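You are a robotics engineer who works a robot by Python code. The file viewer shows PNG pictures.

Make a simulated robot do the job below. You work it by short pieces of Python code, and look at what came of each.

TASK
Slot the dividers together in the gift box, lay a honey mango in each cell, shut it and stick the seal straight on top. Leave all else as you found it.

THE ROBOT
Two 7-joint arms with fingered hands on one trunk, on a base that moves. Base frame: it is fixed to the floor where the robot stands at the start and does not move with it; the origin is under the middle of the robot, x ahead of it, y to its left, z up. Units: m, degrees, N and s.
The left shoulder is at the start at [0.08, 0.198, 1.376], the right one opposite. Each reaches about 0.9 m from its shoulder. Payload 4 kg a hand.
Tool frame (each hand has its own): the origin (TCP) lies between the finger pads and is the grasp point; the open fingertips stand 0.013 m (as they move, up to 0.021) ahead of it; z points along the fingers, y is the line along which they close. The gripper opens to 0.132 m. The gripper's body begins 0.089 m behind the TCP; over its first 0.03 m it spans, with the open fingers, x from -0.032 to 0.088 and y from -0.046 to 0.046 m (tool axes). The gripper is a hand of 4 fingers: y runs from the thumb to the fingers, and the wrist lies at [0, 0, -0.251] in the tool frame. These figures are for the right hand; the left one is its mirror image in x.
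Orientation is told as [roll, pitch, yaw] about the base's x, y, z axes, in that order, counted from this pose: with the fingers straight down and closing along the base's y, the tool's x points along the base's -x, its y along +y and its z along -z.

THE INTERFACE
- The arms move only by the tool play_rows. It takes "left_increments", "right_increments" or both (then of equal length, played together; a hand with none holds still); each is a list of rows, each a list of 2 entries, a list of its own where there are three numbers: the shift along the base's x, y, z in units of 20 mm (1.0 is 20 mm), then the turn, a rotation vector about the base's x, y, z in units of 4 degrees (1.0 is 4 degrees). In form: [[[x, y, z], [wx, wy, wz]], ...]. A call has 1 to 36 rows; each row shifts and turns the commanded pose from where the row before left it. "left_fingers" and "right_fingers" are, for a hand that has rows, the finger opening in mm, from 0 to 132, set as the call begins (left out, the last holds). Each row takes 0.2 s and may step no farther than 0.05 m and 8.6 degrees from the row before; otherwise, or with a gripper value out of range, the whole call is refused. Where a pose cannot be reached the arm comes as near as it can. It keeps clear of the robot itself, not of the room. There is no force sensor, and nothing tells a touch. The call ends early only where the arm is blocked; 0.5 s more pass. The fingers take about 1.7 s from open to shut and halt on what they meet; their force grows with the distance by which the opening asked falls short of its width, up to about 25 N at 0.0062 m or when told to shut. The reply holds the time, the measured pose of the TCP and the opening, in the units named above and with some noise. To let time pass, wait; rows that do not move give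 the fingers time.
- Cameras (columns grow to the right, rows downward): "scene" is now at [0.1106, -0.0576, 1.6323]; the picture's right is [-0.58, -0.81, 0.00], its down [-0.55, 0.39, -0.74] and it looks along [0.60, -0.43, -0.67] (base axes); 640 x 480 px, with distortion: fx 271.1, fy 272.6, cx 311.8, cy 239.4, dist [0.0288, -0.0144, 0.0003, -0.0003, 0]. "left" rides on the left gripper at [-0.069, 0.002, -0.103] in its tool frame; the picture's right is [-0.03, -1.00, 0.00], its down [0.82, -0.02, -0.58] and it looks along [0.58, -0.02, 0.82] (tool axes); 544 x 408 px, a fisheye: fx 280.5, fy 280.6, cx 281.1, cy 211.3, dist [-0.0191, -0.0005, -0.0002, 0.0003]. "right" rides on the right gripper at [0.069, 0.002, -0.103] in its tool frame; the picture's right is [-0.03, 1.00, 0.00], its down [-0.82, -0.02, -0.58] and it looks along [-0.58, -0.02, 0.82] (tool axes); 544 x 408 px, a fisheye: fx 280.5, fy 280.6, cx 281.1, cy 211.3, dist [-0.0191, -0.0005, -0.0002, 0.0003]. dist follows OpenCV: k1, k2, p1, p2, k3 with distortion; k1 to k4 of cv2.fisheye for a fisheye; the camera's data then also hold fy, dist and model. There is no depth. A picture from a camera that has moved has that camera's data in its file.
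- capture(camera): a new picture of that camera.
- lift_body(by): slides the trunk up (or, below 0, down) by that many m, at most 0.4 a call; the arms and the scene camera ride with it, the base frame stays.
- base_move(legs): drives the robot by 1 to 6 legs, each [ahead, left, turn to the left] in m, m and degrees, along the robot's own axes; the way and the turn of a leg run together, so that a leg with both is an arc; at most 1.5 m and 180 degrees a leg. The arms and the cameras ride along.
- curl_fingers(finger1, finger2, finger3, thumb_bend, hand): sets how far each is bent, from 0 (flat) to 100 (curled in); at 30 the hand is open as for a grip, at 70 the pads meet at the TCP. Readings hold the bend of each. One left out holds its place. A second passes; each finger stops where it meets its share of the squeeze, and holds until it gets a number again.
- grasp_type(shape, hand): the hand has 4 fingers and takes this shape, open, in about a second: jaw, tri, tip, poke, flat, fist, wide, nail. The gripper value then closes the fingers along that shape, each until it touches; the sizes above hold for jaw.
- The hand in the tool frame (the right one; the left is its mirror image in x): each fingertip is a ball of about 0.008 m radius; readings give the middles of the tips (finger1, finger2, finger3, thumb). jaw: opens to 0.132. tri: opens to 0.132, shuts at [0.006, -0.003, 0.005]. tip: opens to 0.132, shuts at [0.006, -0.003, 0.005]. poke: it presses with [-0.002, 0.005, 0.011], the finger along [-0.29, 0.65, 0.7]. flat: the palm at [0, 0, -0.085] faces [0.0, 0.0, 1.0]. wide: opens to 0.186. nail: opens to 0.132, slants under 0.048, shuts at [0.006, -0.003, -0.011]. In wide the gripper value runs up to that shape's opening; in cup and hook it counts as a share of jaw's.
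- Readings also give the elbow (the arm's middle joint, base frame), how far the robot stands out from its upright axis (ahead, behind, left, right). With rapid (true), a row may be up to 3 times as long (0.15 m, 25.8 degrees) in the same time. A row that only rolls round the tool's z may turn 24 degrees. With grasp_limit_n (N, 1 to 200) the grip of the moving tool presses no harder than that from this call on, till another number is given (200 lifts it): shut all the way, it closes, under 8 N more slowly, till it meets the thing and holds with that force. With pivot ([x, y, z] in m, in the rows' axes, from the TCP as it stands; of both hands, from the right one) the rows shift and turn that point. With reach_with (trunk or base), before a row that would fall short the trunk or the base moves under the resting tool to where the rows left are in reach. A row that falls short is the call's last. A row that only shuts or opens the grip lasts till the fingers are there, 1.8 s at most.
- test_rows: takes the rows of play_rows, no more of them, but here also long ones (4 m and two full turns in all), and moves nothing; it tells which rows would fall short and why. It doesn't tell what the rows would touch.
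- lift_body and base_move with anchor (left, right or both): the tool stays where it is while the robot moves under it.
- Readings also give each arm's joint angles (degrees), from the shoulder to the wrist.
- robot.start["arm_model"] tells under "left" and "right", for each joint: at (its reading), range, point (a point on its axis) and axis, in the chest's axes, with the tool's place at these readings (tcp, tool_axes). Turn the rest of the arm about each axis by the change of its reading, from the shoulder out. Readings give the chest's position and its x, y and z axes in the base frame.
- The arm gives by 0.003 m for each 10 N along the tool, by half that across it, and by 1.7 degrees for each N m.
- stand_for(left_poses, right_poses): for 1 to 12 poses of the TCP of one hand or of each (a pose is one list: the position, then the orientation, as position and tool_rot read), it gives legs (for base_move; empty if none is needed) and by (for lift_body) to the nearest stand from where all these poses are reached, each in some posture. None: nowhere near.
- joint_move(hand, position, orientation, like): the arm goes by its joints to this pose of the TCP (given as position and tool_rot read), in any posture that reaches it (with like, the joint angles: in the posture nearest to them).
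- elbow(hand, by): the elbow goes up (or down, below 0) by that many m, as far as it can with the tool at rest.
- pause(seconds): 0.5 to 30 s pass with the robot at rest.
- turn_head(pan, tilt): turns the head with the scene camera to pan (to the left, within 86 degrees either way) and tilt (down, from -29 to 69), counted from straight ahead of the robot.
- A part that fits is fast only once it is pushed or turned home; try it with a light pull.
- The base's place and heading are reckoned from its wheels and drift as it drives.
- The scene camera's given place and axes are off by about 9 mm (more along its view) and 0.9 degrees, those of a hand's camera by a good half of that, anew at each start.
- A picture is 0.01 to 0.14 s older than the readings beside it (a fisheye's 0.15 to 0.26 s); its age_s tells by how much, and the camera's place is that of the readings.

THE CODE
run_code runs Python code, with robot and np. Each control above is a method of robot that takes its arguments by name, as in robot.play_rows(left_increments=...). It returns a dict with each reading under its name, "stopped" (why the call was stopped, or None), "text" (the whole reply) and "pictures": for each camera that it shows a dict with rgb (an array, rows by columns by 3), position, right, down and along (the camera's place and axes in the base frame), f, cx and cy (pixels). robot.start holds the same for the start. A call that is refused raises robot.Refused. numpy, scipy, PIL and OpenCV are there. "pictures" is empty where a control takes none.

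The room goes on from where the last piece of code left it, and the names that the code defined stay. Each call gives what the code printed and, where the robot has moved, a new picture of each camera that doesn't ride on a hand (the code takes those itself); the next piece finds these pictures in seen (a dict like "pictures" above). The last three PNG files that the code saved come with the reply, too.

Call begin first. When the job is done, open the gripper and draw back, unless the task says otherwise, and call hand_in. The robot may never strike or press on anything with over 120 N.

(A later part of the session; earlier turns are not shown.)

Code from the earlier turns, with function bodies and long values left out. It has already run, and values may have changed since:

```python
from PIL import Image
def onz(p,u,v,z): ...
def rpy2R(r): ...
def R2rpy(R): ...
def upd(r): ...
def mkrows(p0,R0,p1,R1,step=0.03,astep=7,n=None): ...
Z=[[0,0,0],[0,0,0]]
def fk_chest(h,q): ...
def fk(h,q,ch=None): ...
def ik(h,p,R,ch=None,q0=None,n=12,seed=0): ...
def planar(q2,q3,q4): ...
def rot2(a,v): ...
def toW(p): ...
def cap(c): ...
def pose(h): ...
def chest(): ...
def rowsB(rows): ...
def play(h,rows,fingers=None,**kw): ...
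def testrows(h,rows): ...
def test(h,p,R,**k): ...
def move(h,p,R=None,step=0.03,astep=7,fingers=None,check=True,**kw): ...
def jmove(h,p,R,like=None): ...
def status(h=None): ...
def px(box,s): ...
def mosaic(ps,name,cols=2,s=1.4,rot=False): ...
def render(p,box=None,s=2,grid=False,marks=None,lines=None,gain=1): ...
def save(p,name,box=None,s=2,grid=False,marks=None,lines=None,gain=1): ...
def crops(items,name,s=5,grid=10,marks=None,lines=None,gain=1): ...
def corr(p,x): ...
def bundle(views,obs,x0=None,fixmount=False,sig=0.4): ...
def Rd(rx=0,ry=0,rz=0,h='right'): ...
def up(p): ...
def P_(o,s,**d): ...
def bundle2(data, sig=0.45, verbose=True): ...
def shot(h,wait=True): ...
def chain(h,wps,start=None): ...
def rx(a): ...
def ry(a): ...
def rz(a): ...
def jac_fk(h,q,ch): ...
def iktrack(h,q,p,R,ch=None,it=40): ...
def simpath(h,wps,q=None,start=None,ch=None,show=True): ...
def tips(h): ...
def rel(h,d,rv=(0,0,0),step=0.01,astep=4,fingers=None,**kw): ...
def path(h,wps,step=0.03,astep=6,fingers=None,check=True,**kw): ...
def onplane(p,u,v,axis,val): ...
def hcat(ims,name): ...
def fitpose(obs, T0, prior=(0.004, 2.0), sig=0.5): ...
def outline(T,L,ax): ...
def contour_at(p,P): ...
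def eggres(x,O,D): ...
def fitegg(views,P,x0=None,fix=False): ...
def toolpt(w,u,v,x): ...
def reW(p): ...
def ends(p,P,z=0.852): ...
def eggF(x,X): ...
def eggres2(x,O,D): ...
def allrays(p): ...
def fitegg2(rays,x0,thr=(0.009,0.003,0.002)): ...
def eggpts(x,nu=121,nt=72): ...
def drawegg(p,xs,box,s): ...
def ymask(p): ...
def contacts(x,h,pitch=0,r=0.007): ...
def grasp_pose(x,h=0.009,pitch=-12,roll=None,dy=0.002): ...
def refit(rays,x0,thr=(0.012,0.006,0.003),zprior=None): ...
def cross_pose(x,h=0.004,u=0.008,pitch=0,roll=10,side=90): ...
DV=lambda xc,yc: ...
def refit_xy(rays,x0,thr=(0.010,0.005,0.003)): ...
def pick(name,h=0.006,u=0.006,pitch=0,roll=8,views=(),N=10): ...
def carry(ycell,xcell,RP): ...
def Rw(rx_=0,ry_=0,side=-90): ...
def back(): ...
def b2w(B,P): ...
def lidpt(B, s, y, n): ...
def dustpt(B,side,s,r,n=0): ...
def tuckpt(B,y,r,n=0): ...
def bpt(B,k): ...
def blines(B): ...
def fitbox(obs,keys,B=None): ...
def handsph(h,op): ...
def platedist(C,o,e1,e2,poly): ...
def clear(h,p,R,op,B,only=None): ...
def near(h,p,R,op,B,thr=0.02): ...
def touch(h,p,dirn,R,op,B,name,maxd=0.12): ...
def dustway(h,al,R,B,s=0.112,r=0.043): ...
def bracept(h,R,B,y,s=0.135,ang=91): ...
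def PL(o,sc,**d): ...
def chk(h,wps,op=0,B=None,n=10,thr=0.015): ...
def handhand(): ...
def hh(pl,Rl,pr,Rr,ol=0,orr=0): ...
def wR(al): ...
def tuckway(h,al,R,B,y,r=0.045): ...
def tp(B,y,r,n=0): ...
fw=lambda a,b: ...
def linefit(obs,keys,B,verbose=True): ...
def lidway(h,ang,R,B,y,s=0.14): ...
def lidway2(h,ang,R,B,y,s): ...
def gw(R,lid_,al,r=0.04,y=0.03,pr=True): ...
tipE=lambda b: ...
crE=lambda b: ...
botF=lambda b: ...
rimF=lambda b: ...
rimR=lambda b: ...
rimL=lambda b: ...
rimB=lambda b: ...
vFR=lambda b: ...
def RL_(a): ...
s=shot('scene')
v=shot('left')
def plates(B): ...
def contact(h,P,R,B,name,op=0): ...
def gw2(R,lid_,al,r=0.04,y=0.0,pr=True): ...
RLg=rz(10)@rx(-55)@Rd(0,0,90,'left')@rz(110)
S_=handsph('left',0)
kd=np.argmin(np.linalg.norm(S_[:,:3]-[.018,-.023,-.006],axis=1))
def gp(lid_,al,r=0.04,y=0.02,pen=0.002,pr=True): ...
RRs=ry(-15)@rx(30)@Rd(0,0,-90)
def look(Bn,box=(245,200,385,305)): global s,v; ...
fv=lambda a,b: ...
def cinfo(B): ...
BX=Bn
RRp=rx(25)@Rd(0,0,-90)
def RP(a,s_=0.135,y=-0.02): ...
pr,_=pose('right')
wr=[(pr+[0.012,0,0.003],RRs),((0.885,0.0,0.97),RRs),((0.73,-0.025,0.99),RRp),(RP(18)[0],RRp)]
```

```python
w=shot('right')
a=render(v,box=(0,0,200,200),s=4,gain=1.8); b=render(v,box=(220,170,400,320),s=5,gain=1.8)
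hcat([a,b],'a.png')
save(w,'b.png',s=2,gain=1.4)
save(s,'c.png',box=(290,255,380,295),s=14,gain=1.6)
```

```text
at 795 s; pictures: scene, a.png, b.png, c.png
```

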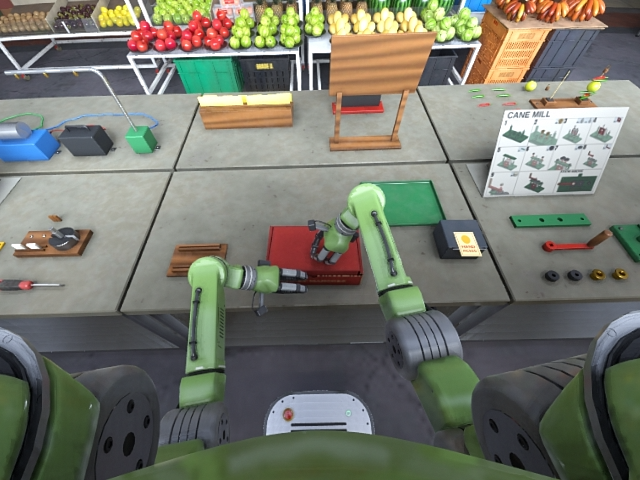

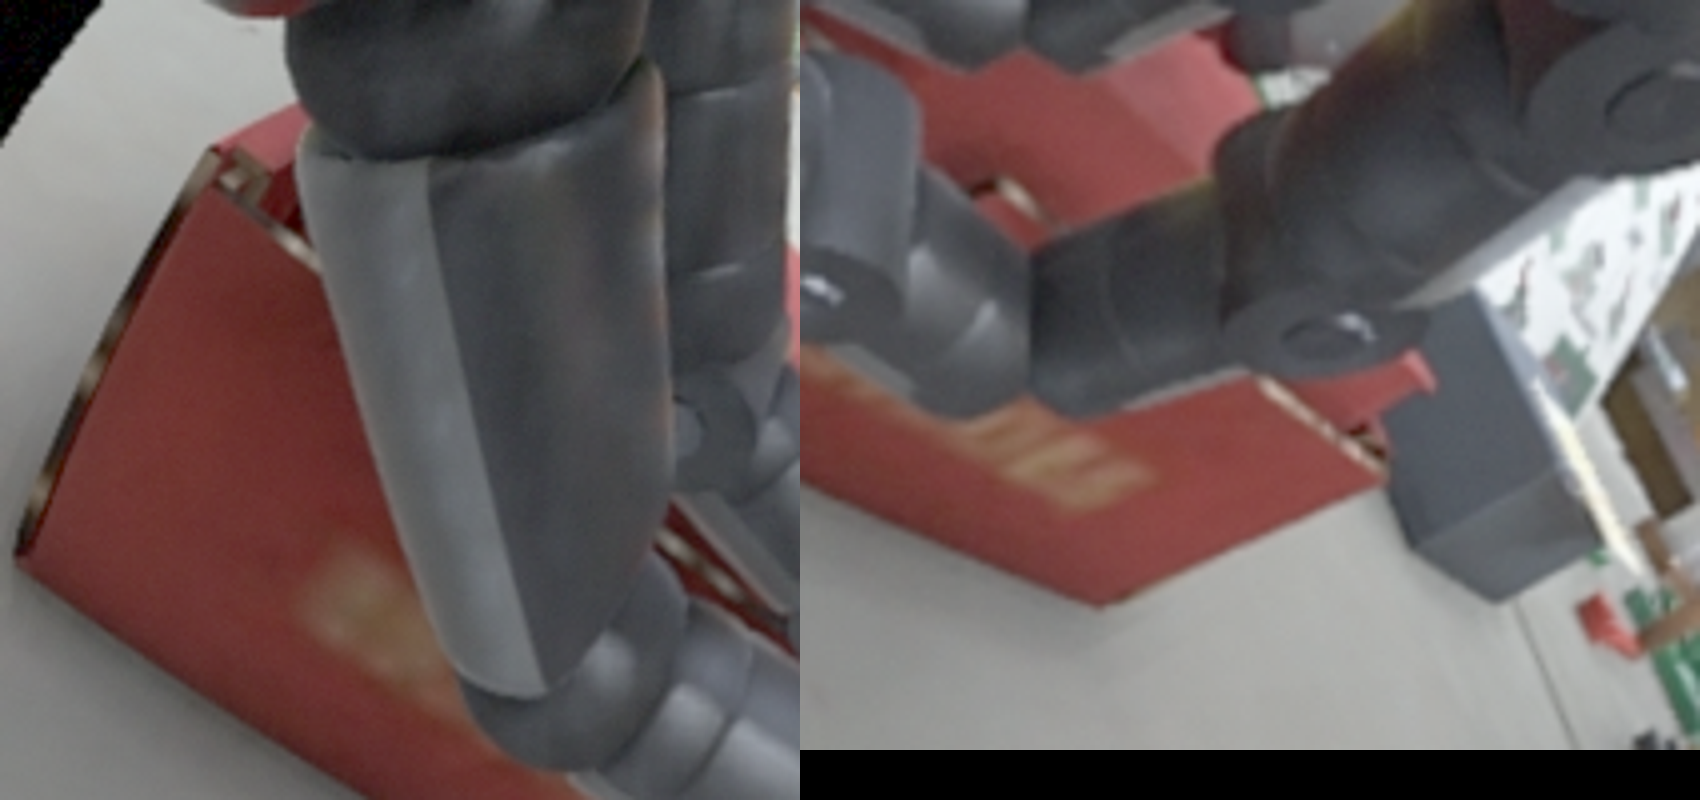

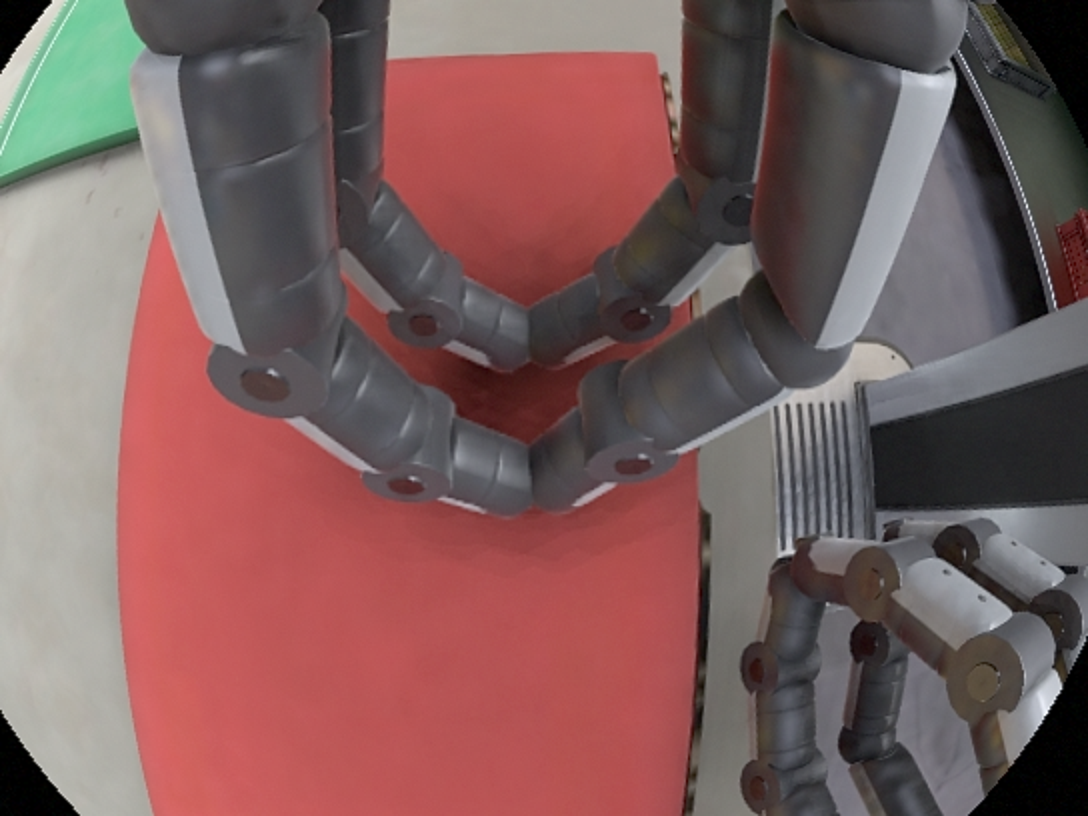

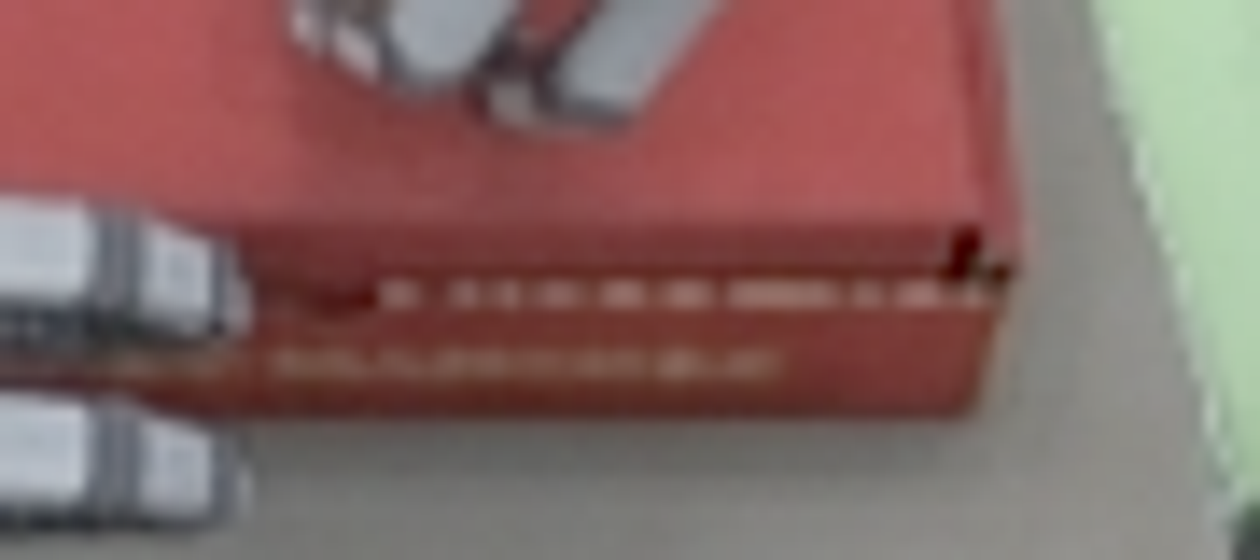

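```python
P0=RP(0)[0]; print(P0)
path('right',[(RP(2.5)[0],RRp),(P0,RRp),(P0+[0,0,-0.002],RRp)],step=0.002); status('right'); print(tips('right'))
rel('left',(0.0,0.09,0.0),step=0.012); status('left')
look(dict(BX,lid=0,aT=90))
```

```text
[ 0.69   -0.0174  0.916 ]
right [ 0.6903 -0.0171  0.9145] [  0.   24.9 -89.7] w 0.0 q [-9.9, -10.9, 66.5, 42.9, 62.6, -114.8, 49.8] t 796.7
[[ 0.697   0.0009  0.9178]
 [ 0.6958 -0.0329  0.9035]
 [ 0.686  -0.0324  0.9036]
 [ 0.6875  0.0015  0.9166]]
left [0.6065 0.1253 0.9195] [ 53.6  16.2 178.2] w 0.0 q [23.3, -29.5, 56.3, 66.0, 100.8, -128.0, -69.3] t 798.7
at 800 s; pictures: scene, a.png, b.png
```

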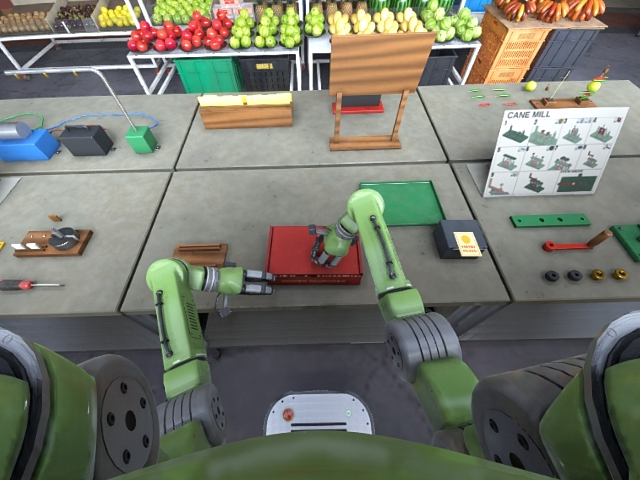

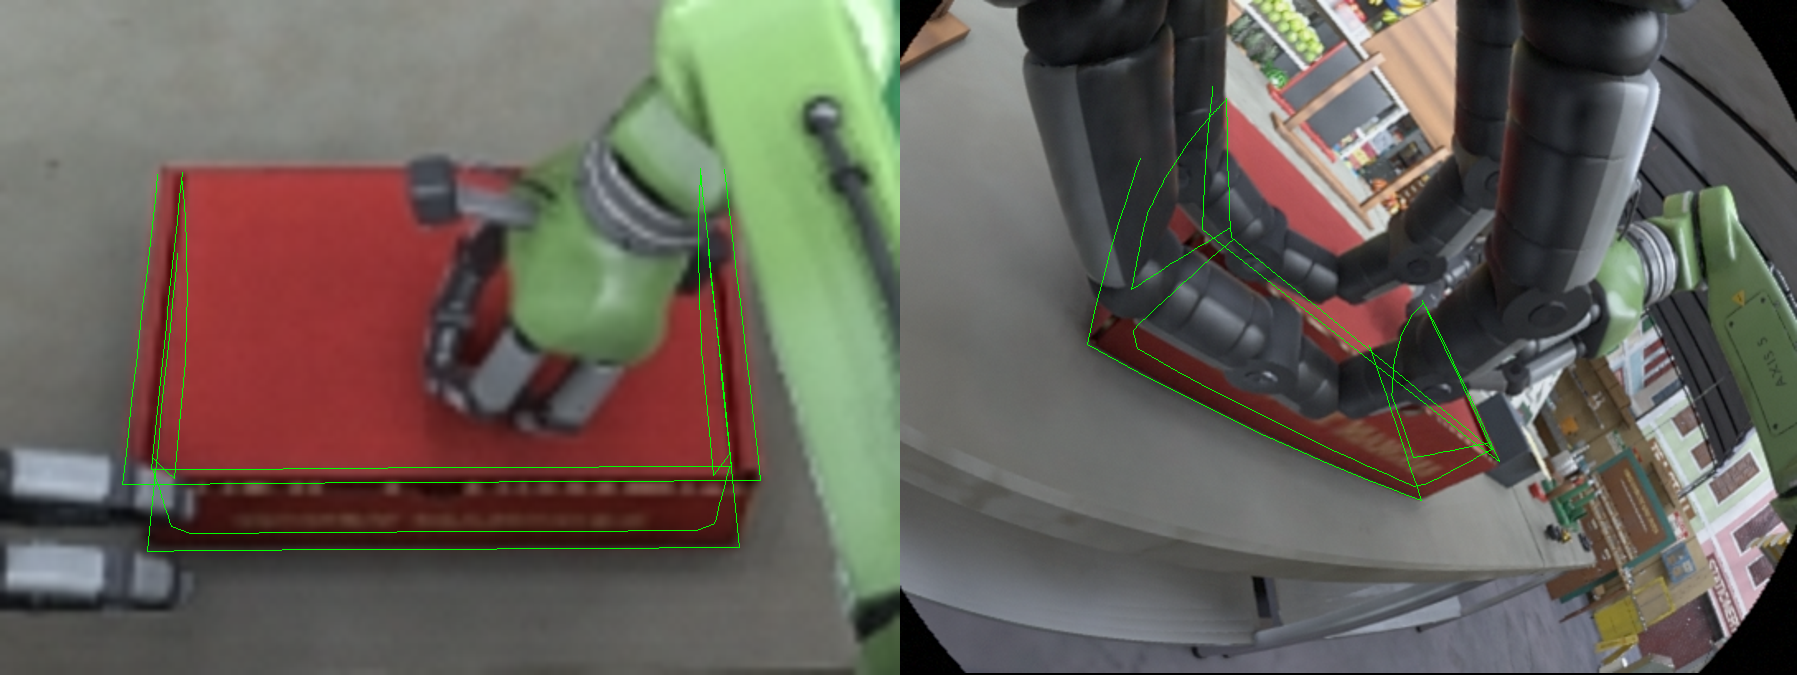

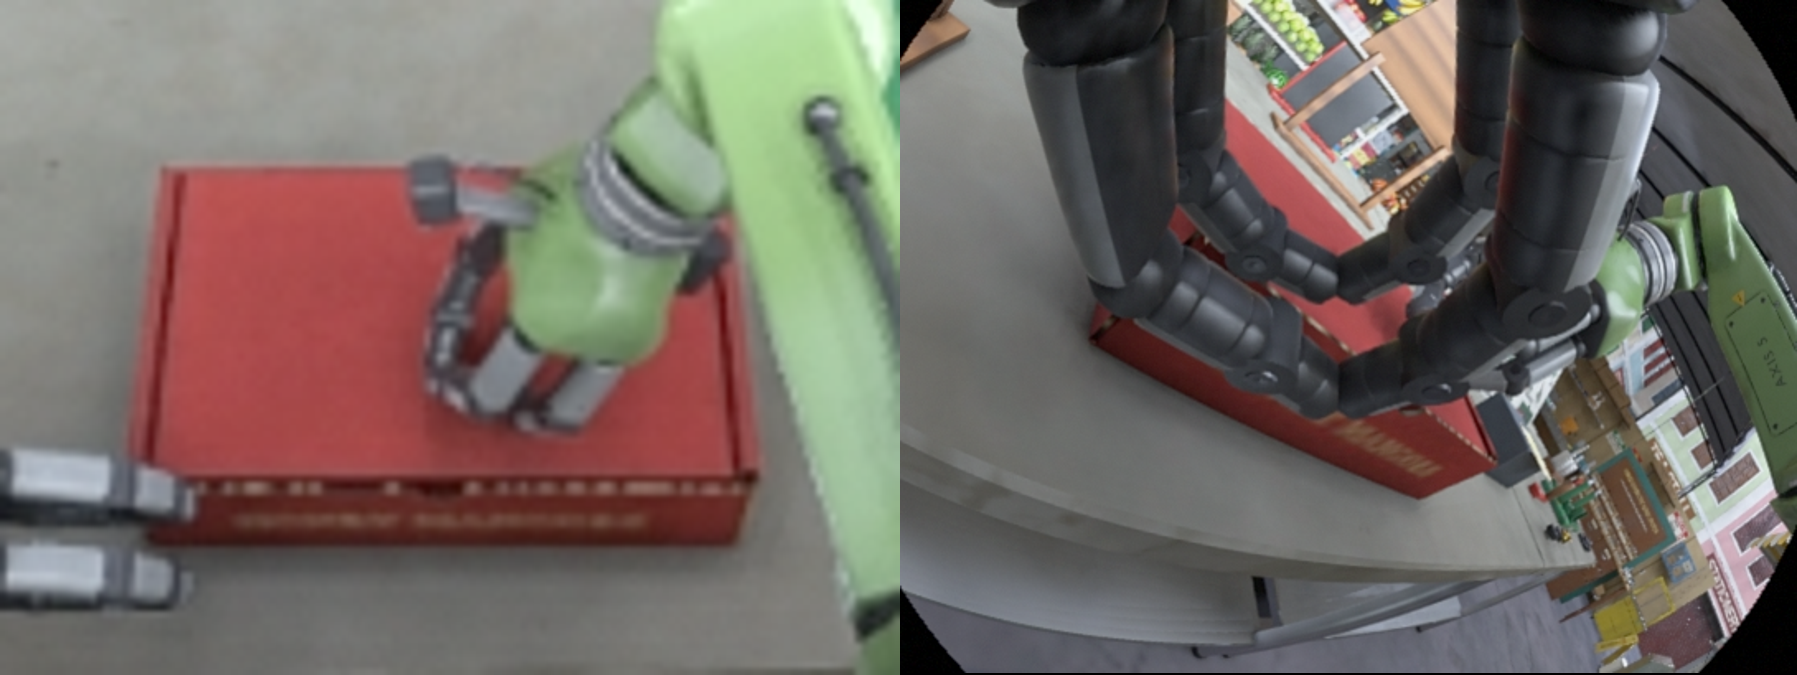

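```python
rel('right',(0,0,0.03),step=0.006)
rel('left',(0.03,0.12,0.03),step=0.02)
path('right',[((0.70,-0.02,0.97),rx(10)@Rd(0,0,-90))],step=0.015,fingers=130); status('right')
robot.pause(seconds=1.0)
s=shot('scene'); v=shot('left'); w=shot('right')
BX.update(lid=0,aT=90)
a=render(s,box=(245,200,385,305),s=6.43,gain=1.3); b=render(v,s=1.65,gain=1.3)
hcat([a,b],'a.png')
save(w,'b.png',s=2.4,gain=1.2)
```

```text
right [ 0.7013 -0.0193  0.9709] [ -0.2  10.1 -90.1] w 0.1303 q [-17.0, -5.5, 74.8, 36.2, 56.0, -128.4, 64.9] t 804.1
at 807 s; pictures: scene, a.png, b.png
```

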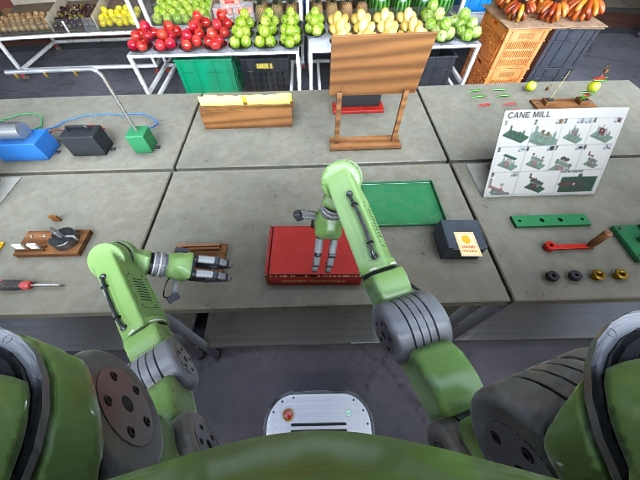

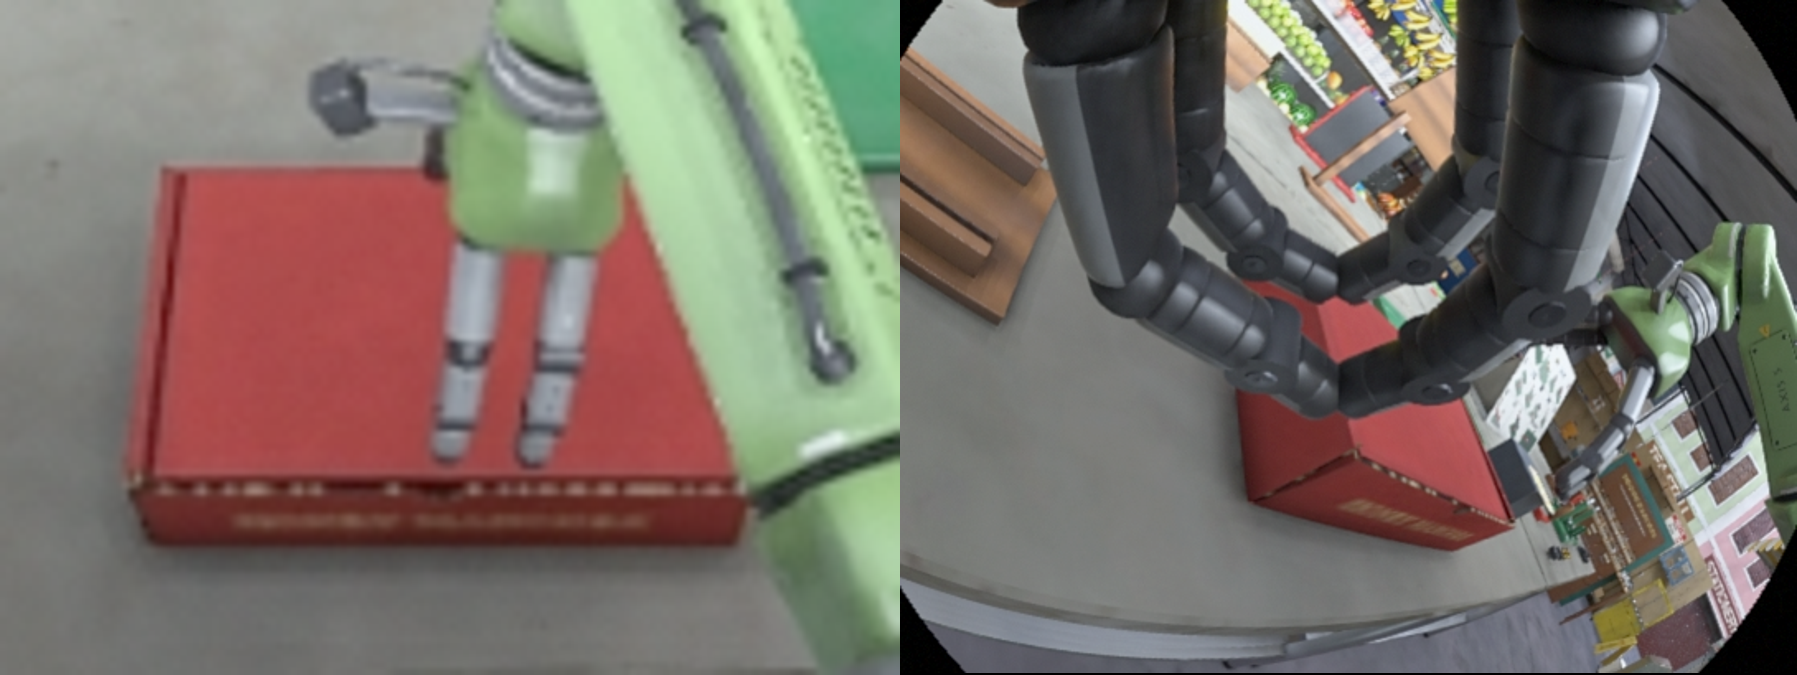

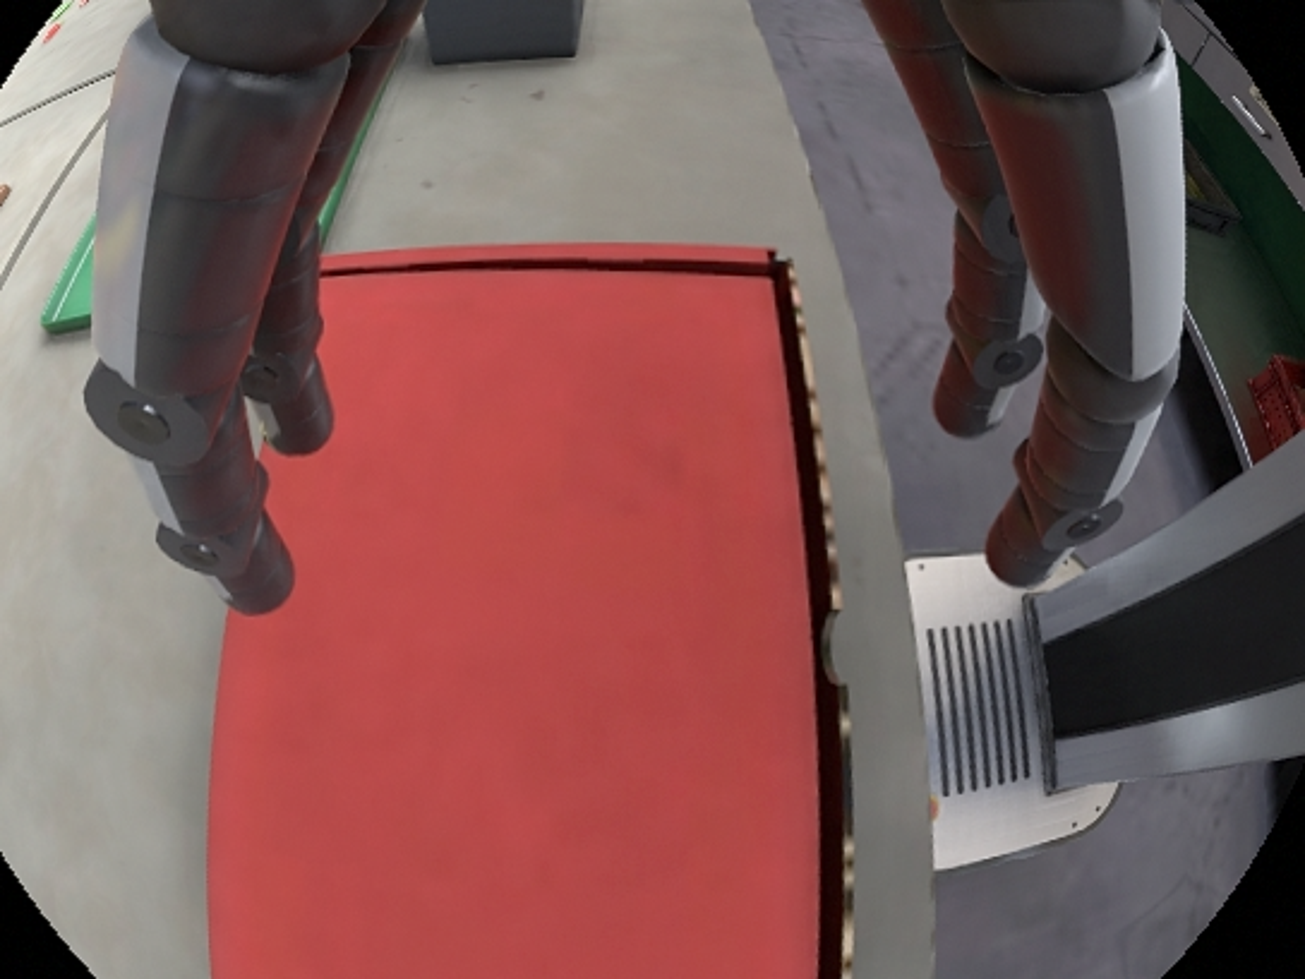

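```python
fw=px((0,0),2.4)
def inb(p): return rz(-BX['yaw'])@(np.array(p)-[BX['x'],BX['y'],0])
for n,z,pts in (('lidfront',0.896,[(776,282),(808,600),(820,900)]),('walltop',0.894,[(797,290),(828,520),(847,800)]),('sideend',0.894,[(772,252)]),('lidright',0.896,[(340,274),(600,271),(770,278)]),('back',0.896,[(225,630),(208,850)]),('sideout',0.894,[(330,254),(600,243),(765,248)])):
    print(n,[inb(onz(w,*fw(*q),z)).round(4).tolist() for q in pts])
a=render(v,box=(190,230,390,350),s=6,gain=1.6); Image.fromarray(a).save('a.png')
```

```text
lidfront [[-0.1772, -0.1296, 0.896], [-0.1739, -0.0137, 0.896], [-0.1734, 0.0717, 0.896]]
walltop [[-0.1853, -0.1279, 0.894], [-0.1832, -0.0386, 0.894], [-0.1822, 0.044, 0.894]]
sideend [[-0.1784, -0.1468, 0.894]]
lidright [[-0.0125, -0.1383, 0.896], [-0.1136, -0.1333, 0.896], [-0.1752, -0.1314, 0.896]]
back [[0.0008, -0.0002, 0.896], [0.0012, 0.0693, 0.896]]
sideout [[-0.0034, -0.152, 0.894], [-0.1132, -0.1497, 0.894], [-0.1759, -0.1488, 0.894]]
at 807 s; pictures: a.png
```

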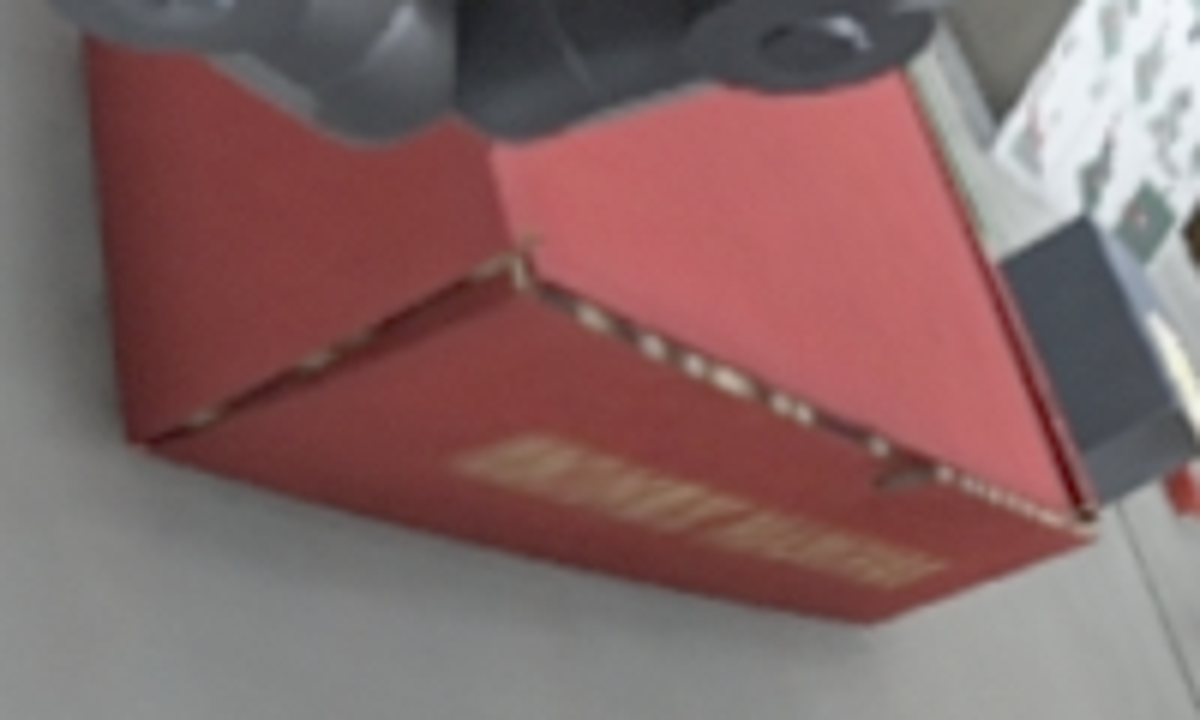

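```python
Pb=touch('right',b2w(BX,(0,0.012,0.868))[0],np.array([1,0,0.]),RRs,0,BX,'wB'); print(Pb)
wr=[((0.80,0.0,0.98),RRs),((0.89,0.005,0.96),RRs),(Pb+[0.008,0,0.0],RRs)]
print(chk('right',wr))
play('right',[Z]*2,fingers=0)
path('right',wr,step=0.015,astep=4); path('right',[(Pb+[-0.003,0,0],RRs)],step=0.003); status('right')
def wp(xb,z=0.884,y=0.03): return b2w(BX,(xb-0.009,y,z))[0]-RLg@S_[kd,:3]
print(wp(-0.185),near('left',wp(-0.1795),RLg,0,BX),contact('left',wp(-0.1795),RLg,BX,'wF'))
wl=[((0.61,0.16,0.92),RLg),(wp(-0.195),RLg)]
print(chk('left',wl))
path('left',wl,step=0.015); status('left')
path('left',[(wp(-0.178),RLg)],step=0.002); status('left')
look(BX)
```

```text
[0.8818 0.0111 0.868 ]
[{}, {}, {'lid': 0.006, 'wB': 0.006}]
right [0.8815 0.0105 0.8701] [ 17.2  28.7 -81.4] w 0.0 q [-8.4, 43.5, 14.5, 19.6, 52.0, -73.2, 12.8] t 818.5
[0.6103 0.0162 0.8932] {'lid': 0.007, 'tuck': 0.006, 'wF': 0.0} (array([ 18., -23.,  -6.]), array([0.638, 0.034, 0.884]))
[{}, {'wL': 0.013, 'wLo': 0.014, 'wF': 0.014}]
left [0.5998 0.0162 0.8952] [ 53.   16.5 178. ] w 0.0 q [3.9, -33.5, 50.7, 73.3, 86.3, -102.1, -74.4] t 822.4
left [0.6155 0.0168 0.8931] [ 53.   16.1 178.4] w 0.0 q [3.5, -29.7, 49.8, 70.2, 86.0, -101.5, -74.0] t 824.4
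at 825 s; pictures: scene, a.png, b.png
```

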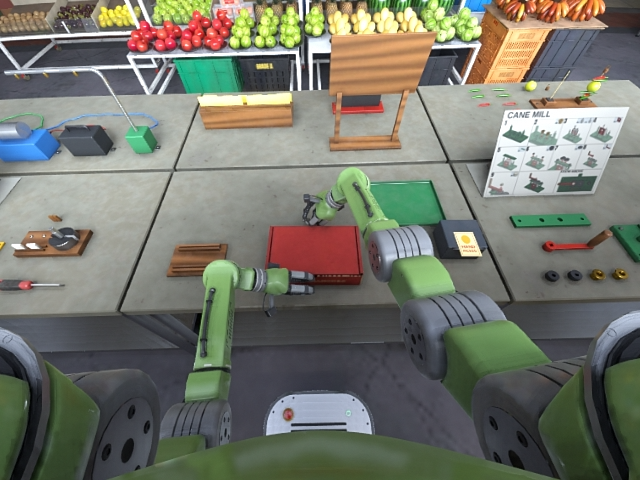

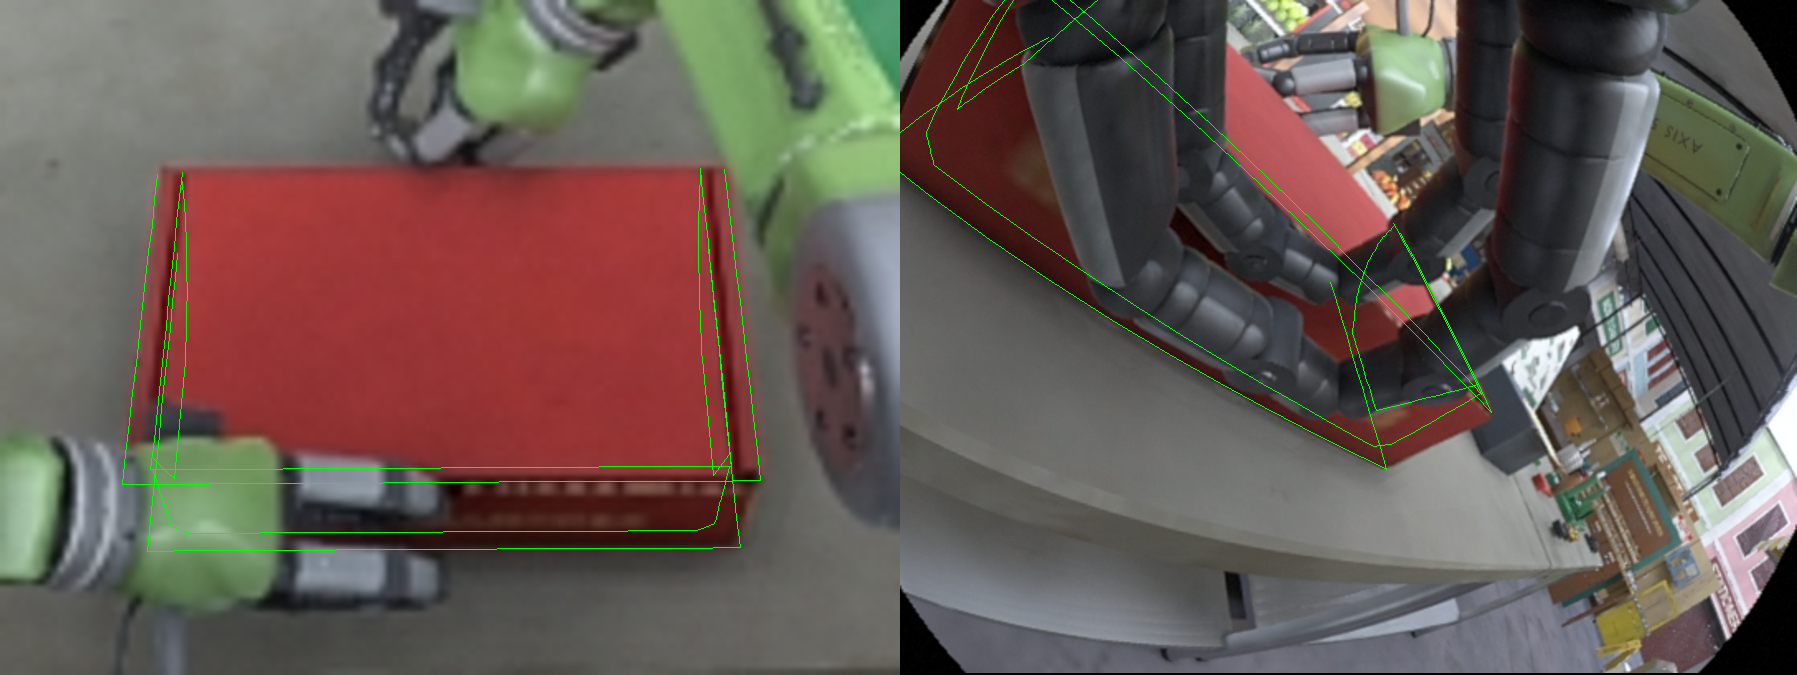

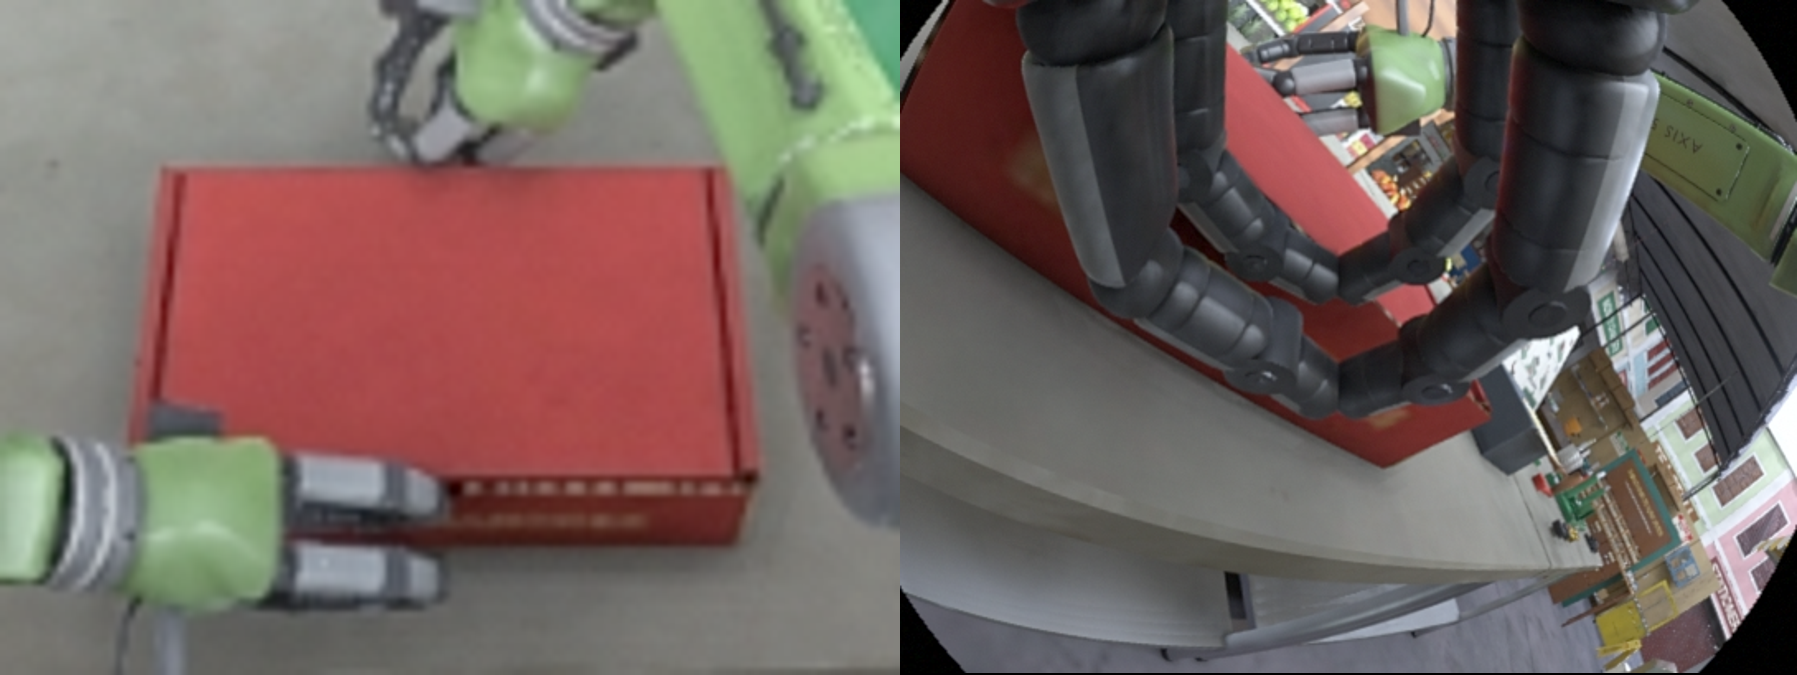

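```python
print(wp(-0.178), tips('left'), pose('right')[0])
rel('left',(0.004,0,0),step=0.001); status('left'); status('right'); print(tips('left'))
s=shot('scene'); v=shot('left')
a=render(s,box=(290,255,380,295),s=10,gain=1.6); b=render(v,box=(260,170,400,300),s=5,gain=1.6); hcat([a,b],'a.png')
```

```text
[0.6173 0.0161 0.8932] [[0.5976 0.0099 0.8893]
 [0.632  0.0087 0.8982]
 [0.6348 0.0156 0.8918]
 [0.5989 0.0163 0.8817]] [0.8815 0.0101 0.8714]
left [0.6186 0.0162 0.8925] [ 53.5  15.9 178.7] w 0.0 q [3.7, -28.9, 49.5, 69.4, 86.5, -101.6, -74.0] t 826.4
right [0.8803 0.0095 0.8708] [ 17.1  28.7 -81.3] w 0.0 q [-8.4, 44.0, 13.9, 19.3, 52.1, -73.1, 12.6] t 826.4
[[0.6008 0.0093 0.8888]
 [0.6351 0.0083 0.8976]
 [0.638  0.0151 0.8912]
 [0.602  0.0156 0.8812]]
at 827 s; pictures: scene, a.png
```

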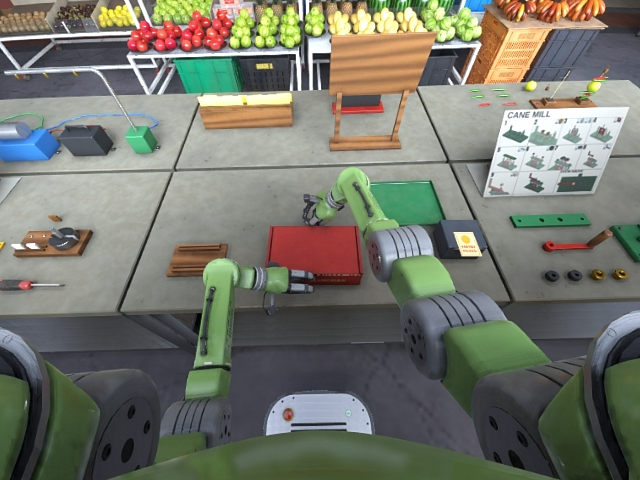

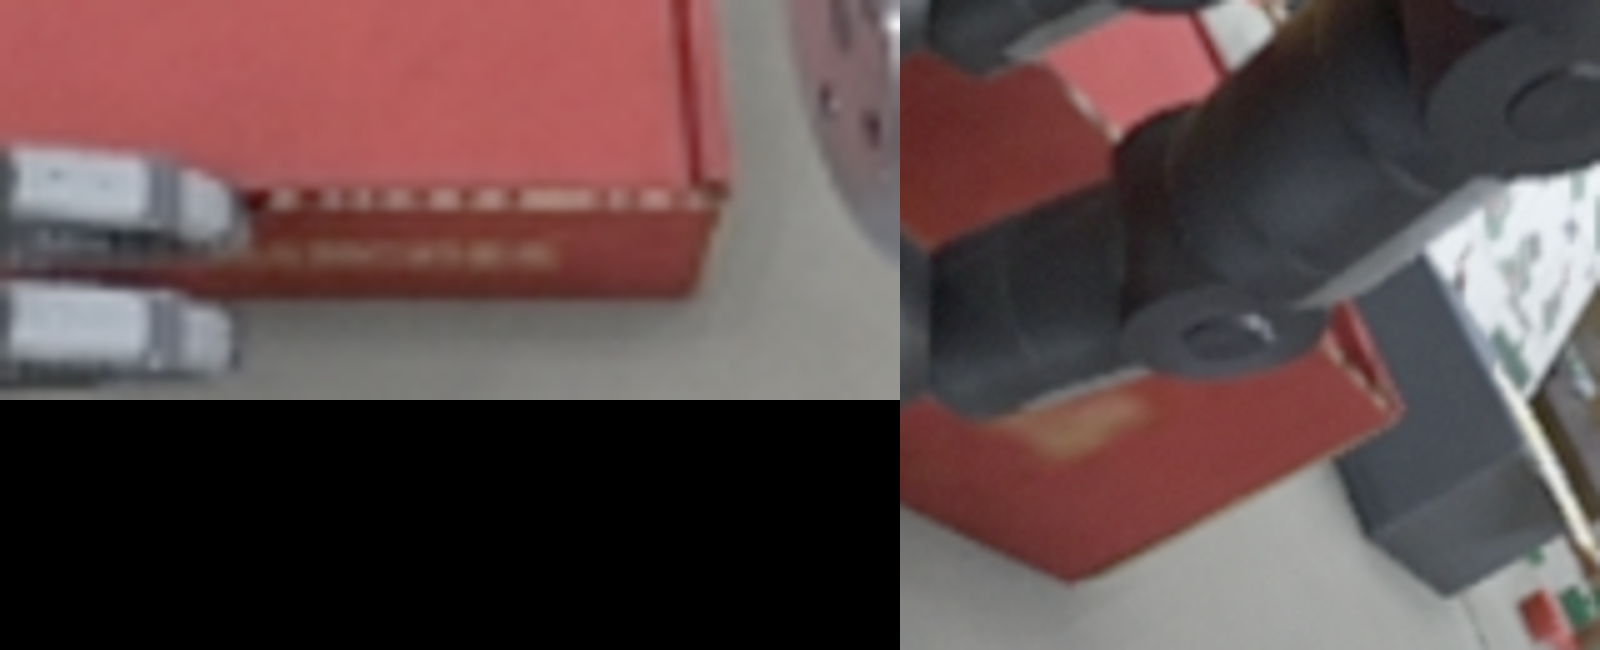

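```python
rel('left',(0.0025,0,0),step=0.001); status('left')
s=shot('scene'); a0=render(s,box=(290,255,380,295),s=10,gain=1.6)
rel('left',(-0.014,0,0),step=0.003); status('left')
s=shot('scene'); a=render(s,box=(290,255,380,295),s=10,gain=1.6); hcat([a0,a],'a.png')
```

```text
left [0.6217 0.0166 0.8932] [ 53.5  15.9 178.8] w 0.0 q [3.8, -28.3, 49.4, 68.9, 86.5, -101.7, -74.0] t 828.4
left [0.6089 0.0146 0.8918] [ 53.5  15.9 178.6] w 0.0 q [3.8, -30.9, 49.8, 71.0, 86.6, -101.6, -74.3] t 830.1
at 831 s; pictures: scene, a.png
```

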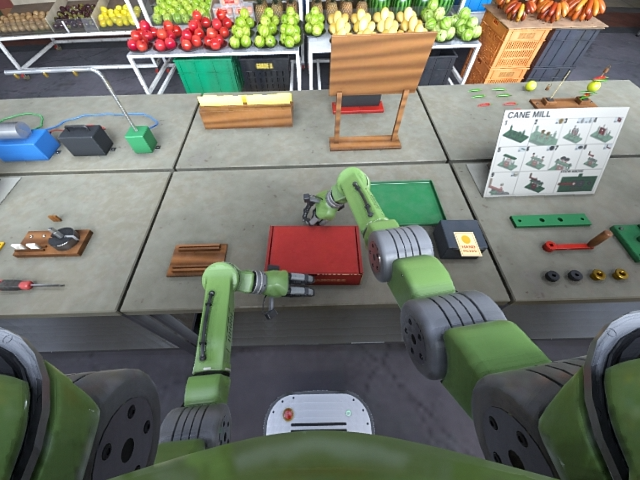

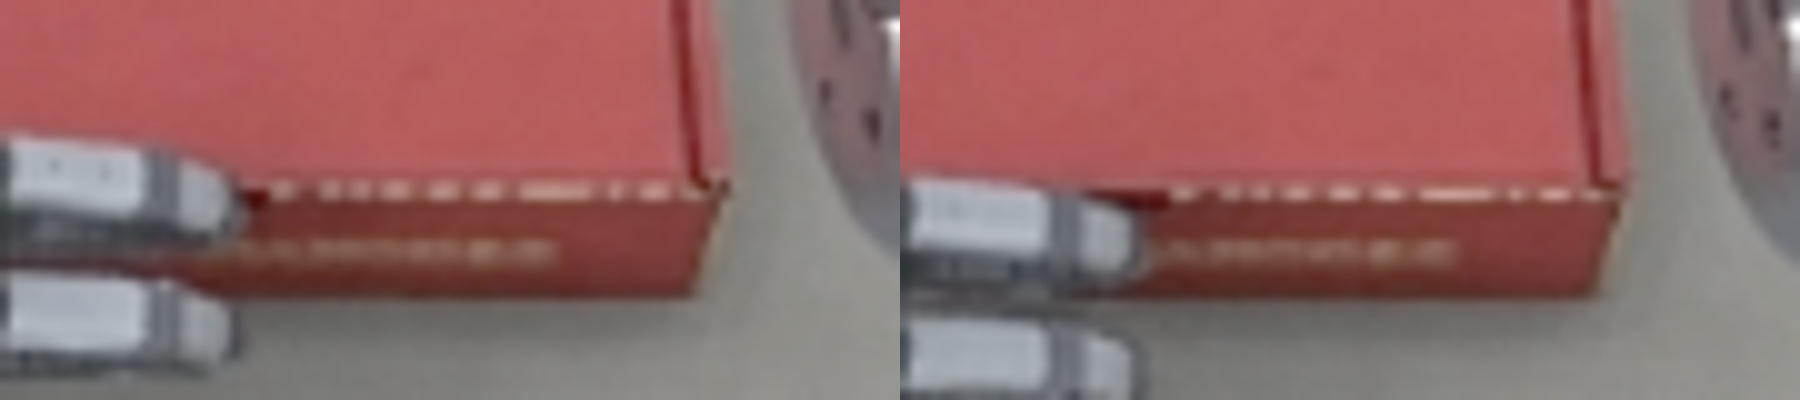

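```python
path('left',[((0.60,0.16,0.92),RLg),((0.62,0.26,0.98),RLg)],step=0.02); status('left')
pr,_=pose('right')
path('right',[(pr+[0.012,0,0.002],RRs),((0.88,-0.01,0.97),RRs),((0.78,-0.15,1.02),rx(15)@Rd(0,0,-60))],step=0.02,astep=5); status('right')
for tgt in [((0.74,-0.46,0.99),Rd(0,0,0)),((0.74,-0.46,0.99),Rd(0,-15,0))]:
    print(testrows('right',chain('right',[tgt]))); simpath('right',[tgt])
s=shot('scene'); save(s,'a.png',box=(420,200,510,275),s=12,gain=1.2)
```

```text
left [0.6186 0.2615 0.9803] [ 53.3  16.5 178.1] w 0.0 q [40.2, -18.4, 72.9, 40.3, 122.6, -159.0, -54.7] t 833.8
right [ 0.7803 -0.1479  1.0196] [  7.8  13.4 -59.2] w 0.0 q [1.9, 14.9, 68.2, 22.1, 65.1, -133.1, 21.1] t 838.0
every row is in reach
   [ 0.74 -0.46  0.99] [  29.   29.   37.   42.   53. -138.  -66.] err 0.0000 marg 20
every row is in reach
   [ 0.74 -0.46  0.99] [  32.   14.   43.   58.   53. -127.  -75.] err 0.0000 marg 25
at 839 s; pictures: scene, a.png
```

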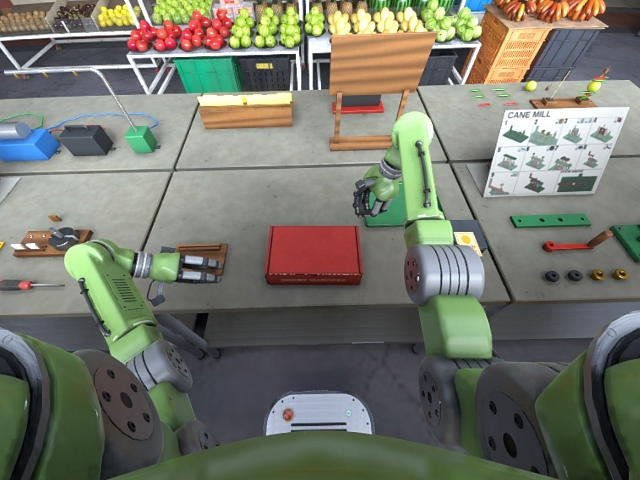

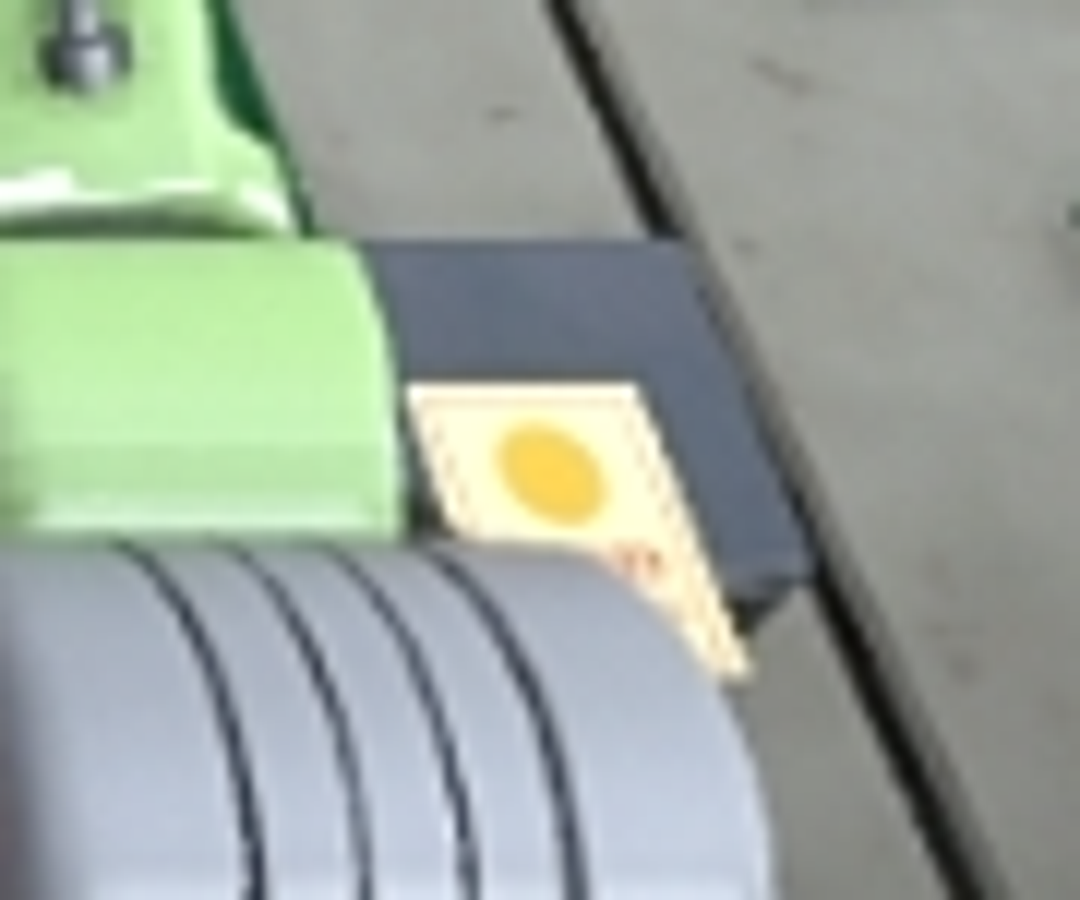

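```python
path('right',[((0.76,-0.40,0.99),Rd(10,-15,0))],step=0.025,astep=6,fingers=132); status('right')
w1=shot('right')
path('right',[((0.76,-0.48,0.95),Rd(0,-25,0))],step=0.02,astep=5); status('right')
w2=shot('right')
save(w1,'a.png',s=2.4); save(w2,'b.png',s=2.4)
```

```text
right [ 0.7613 -0.4017  0.9898] [ 10.  -15.3   0.3] w 0.1314 q [29.5, 13.0, 48.8, 49.8, 63.0, -128.9, -70.4] t 841.3
right [ 0.7597 -0.4779  0.949 ] [  0.  -24.6  -0.1] w 0.1314 q [35.4, 10.4, 39.8, 57.6, 47.8, -105.9, -90.3] t 843.8
at 844 s; pictures: scene, a.png, b.png
```

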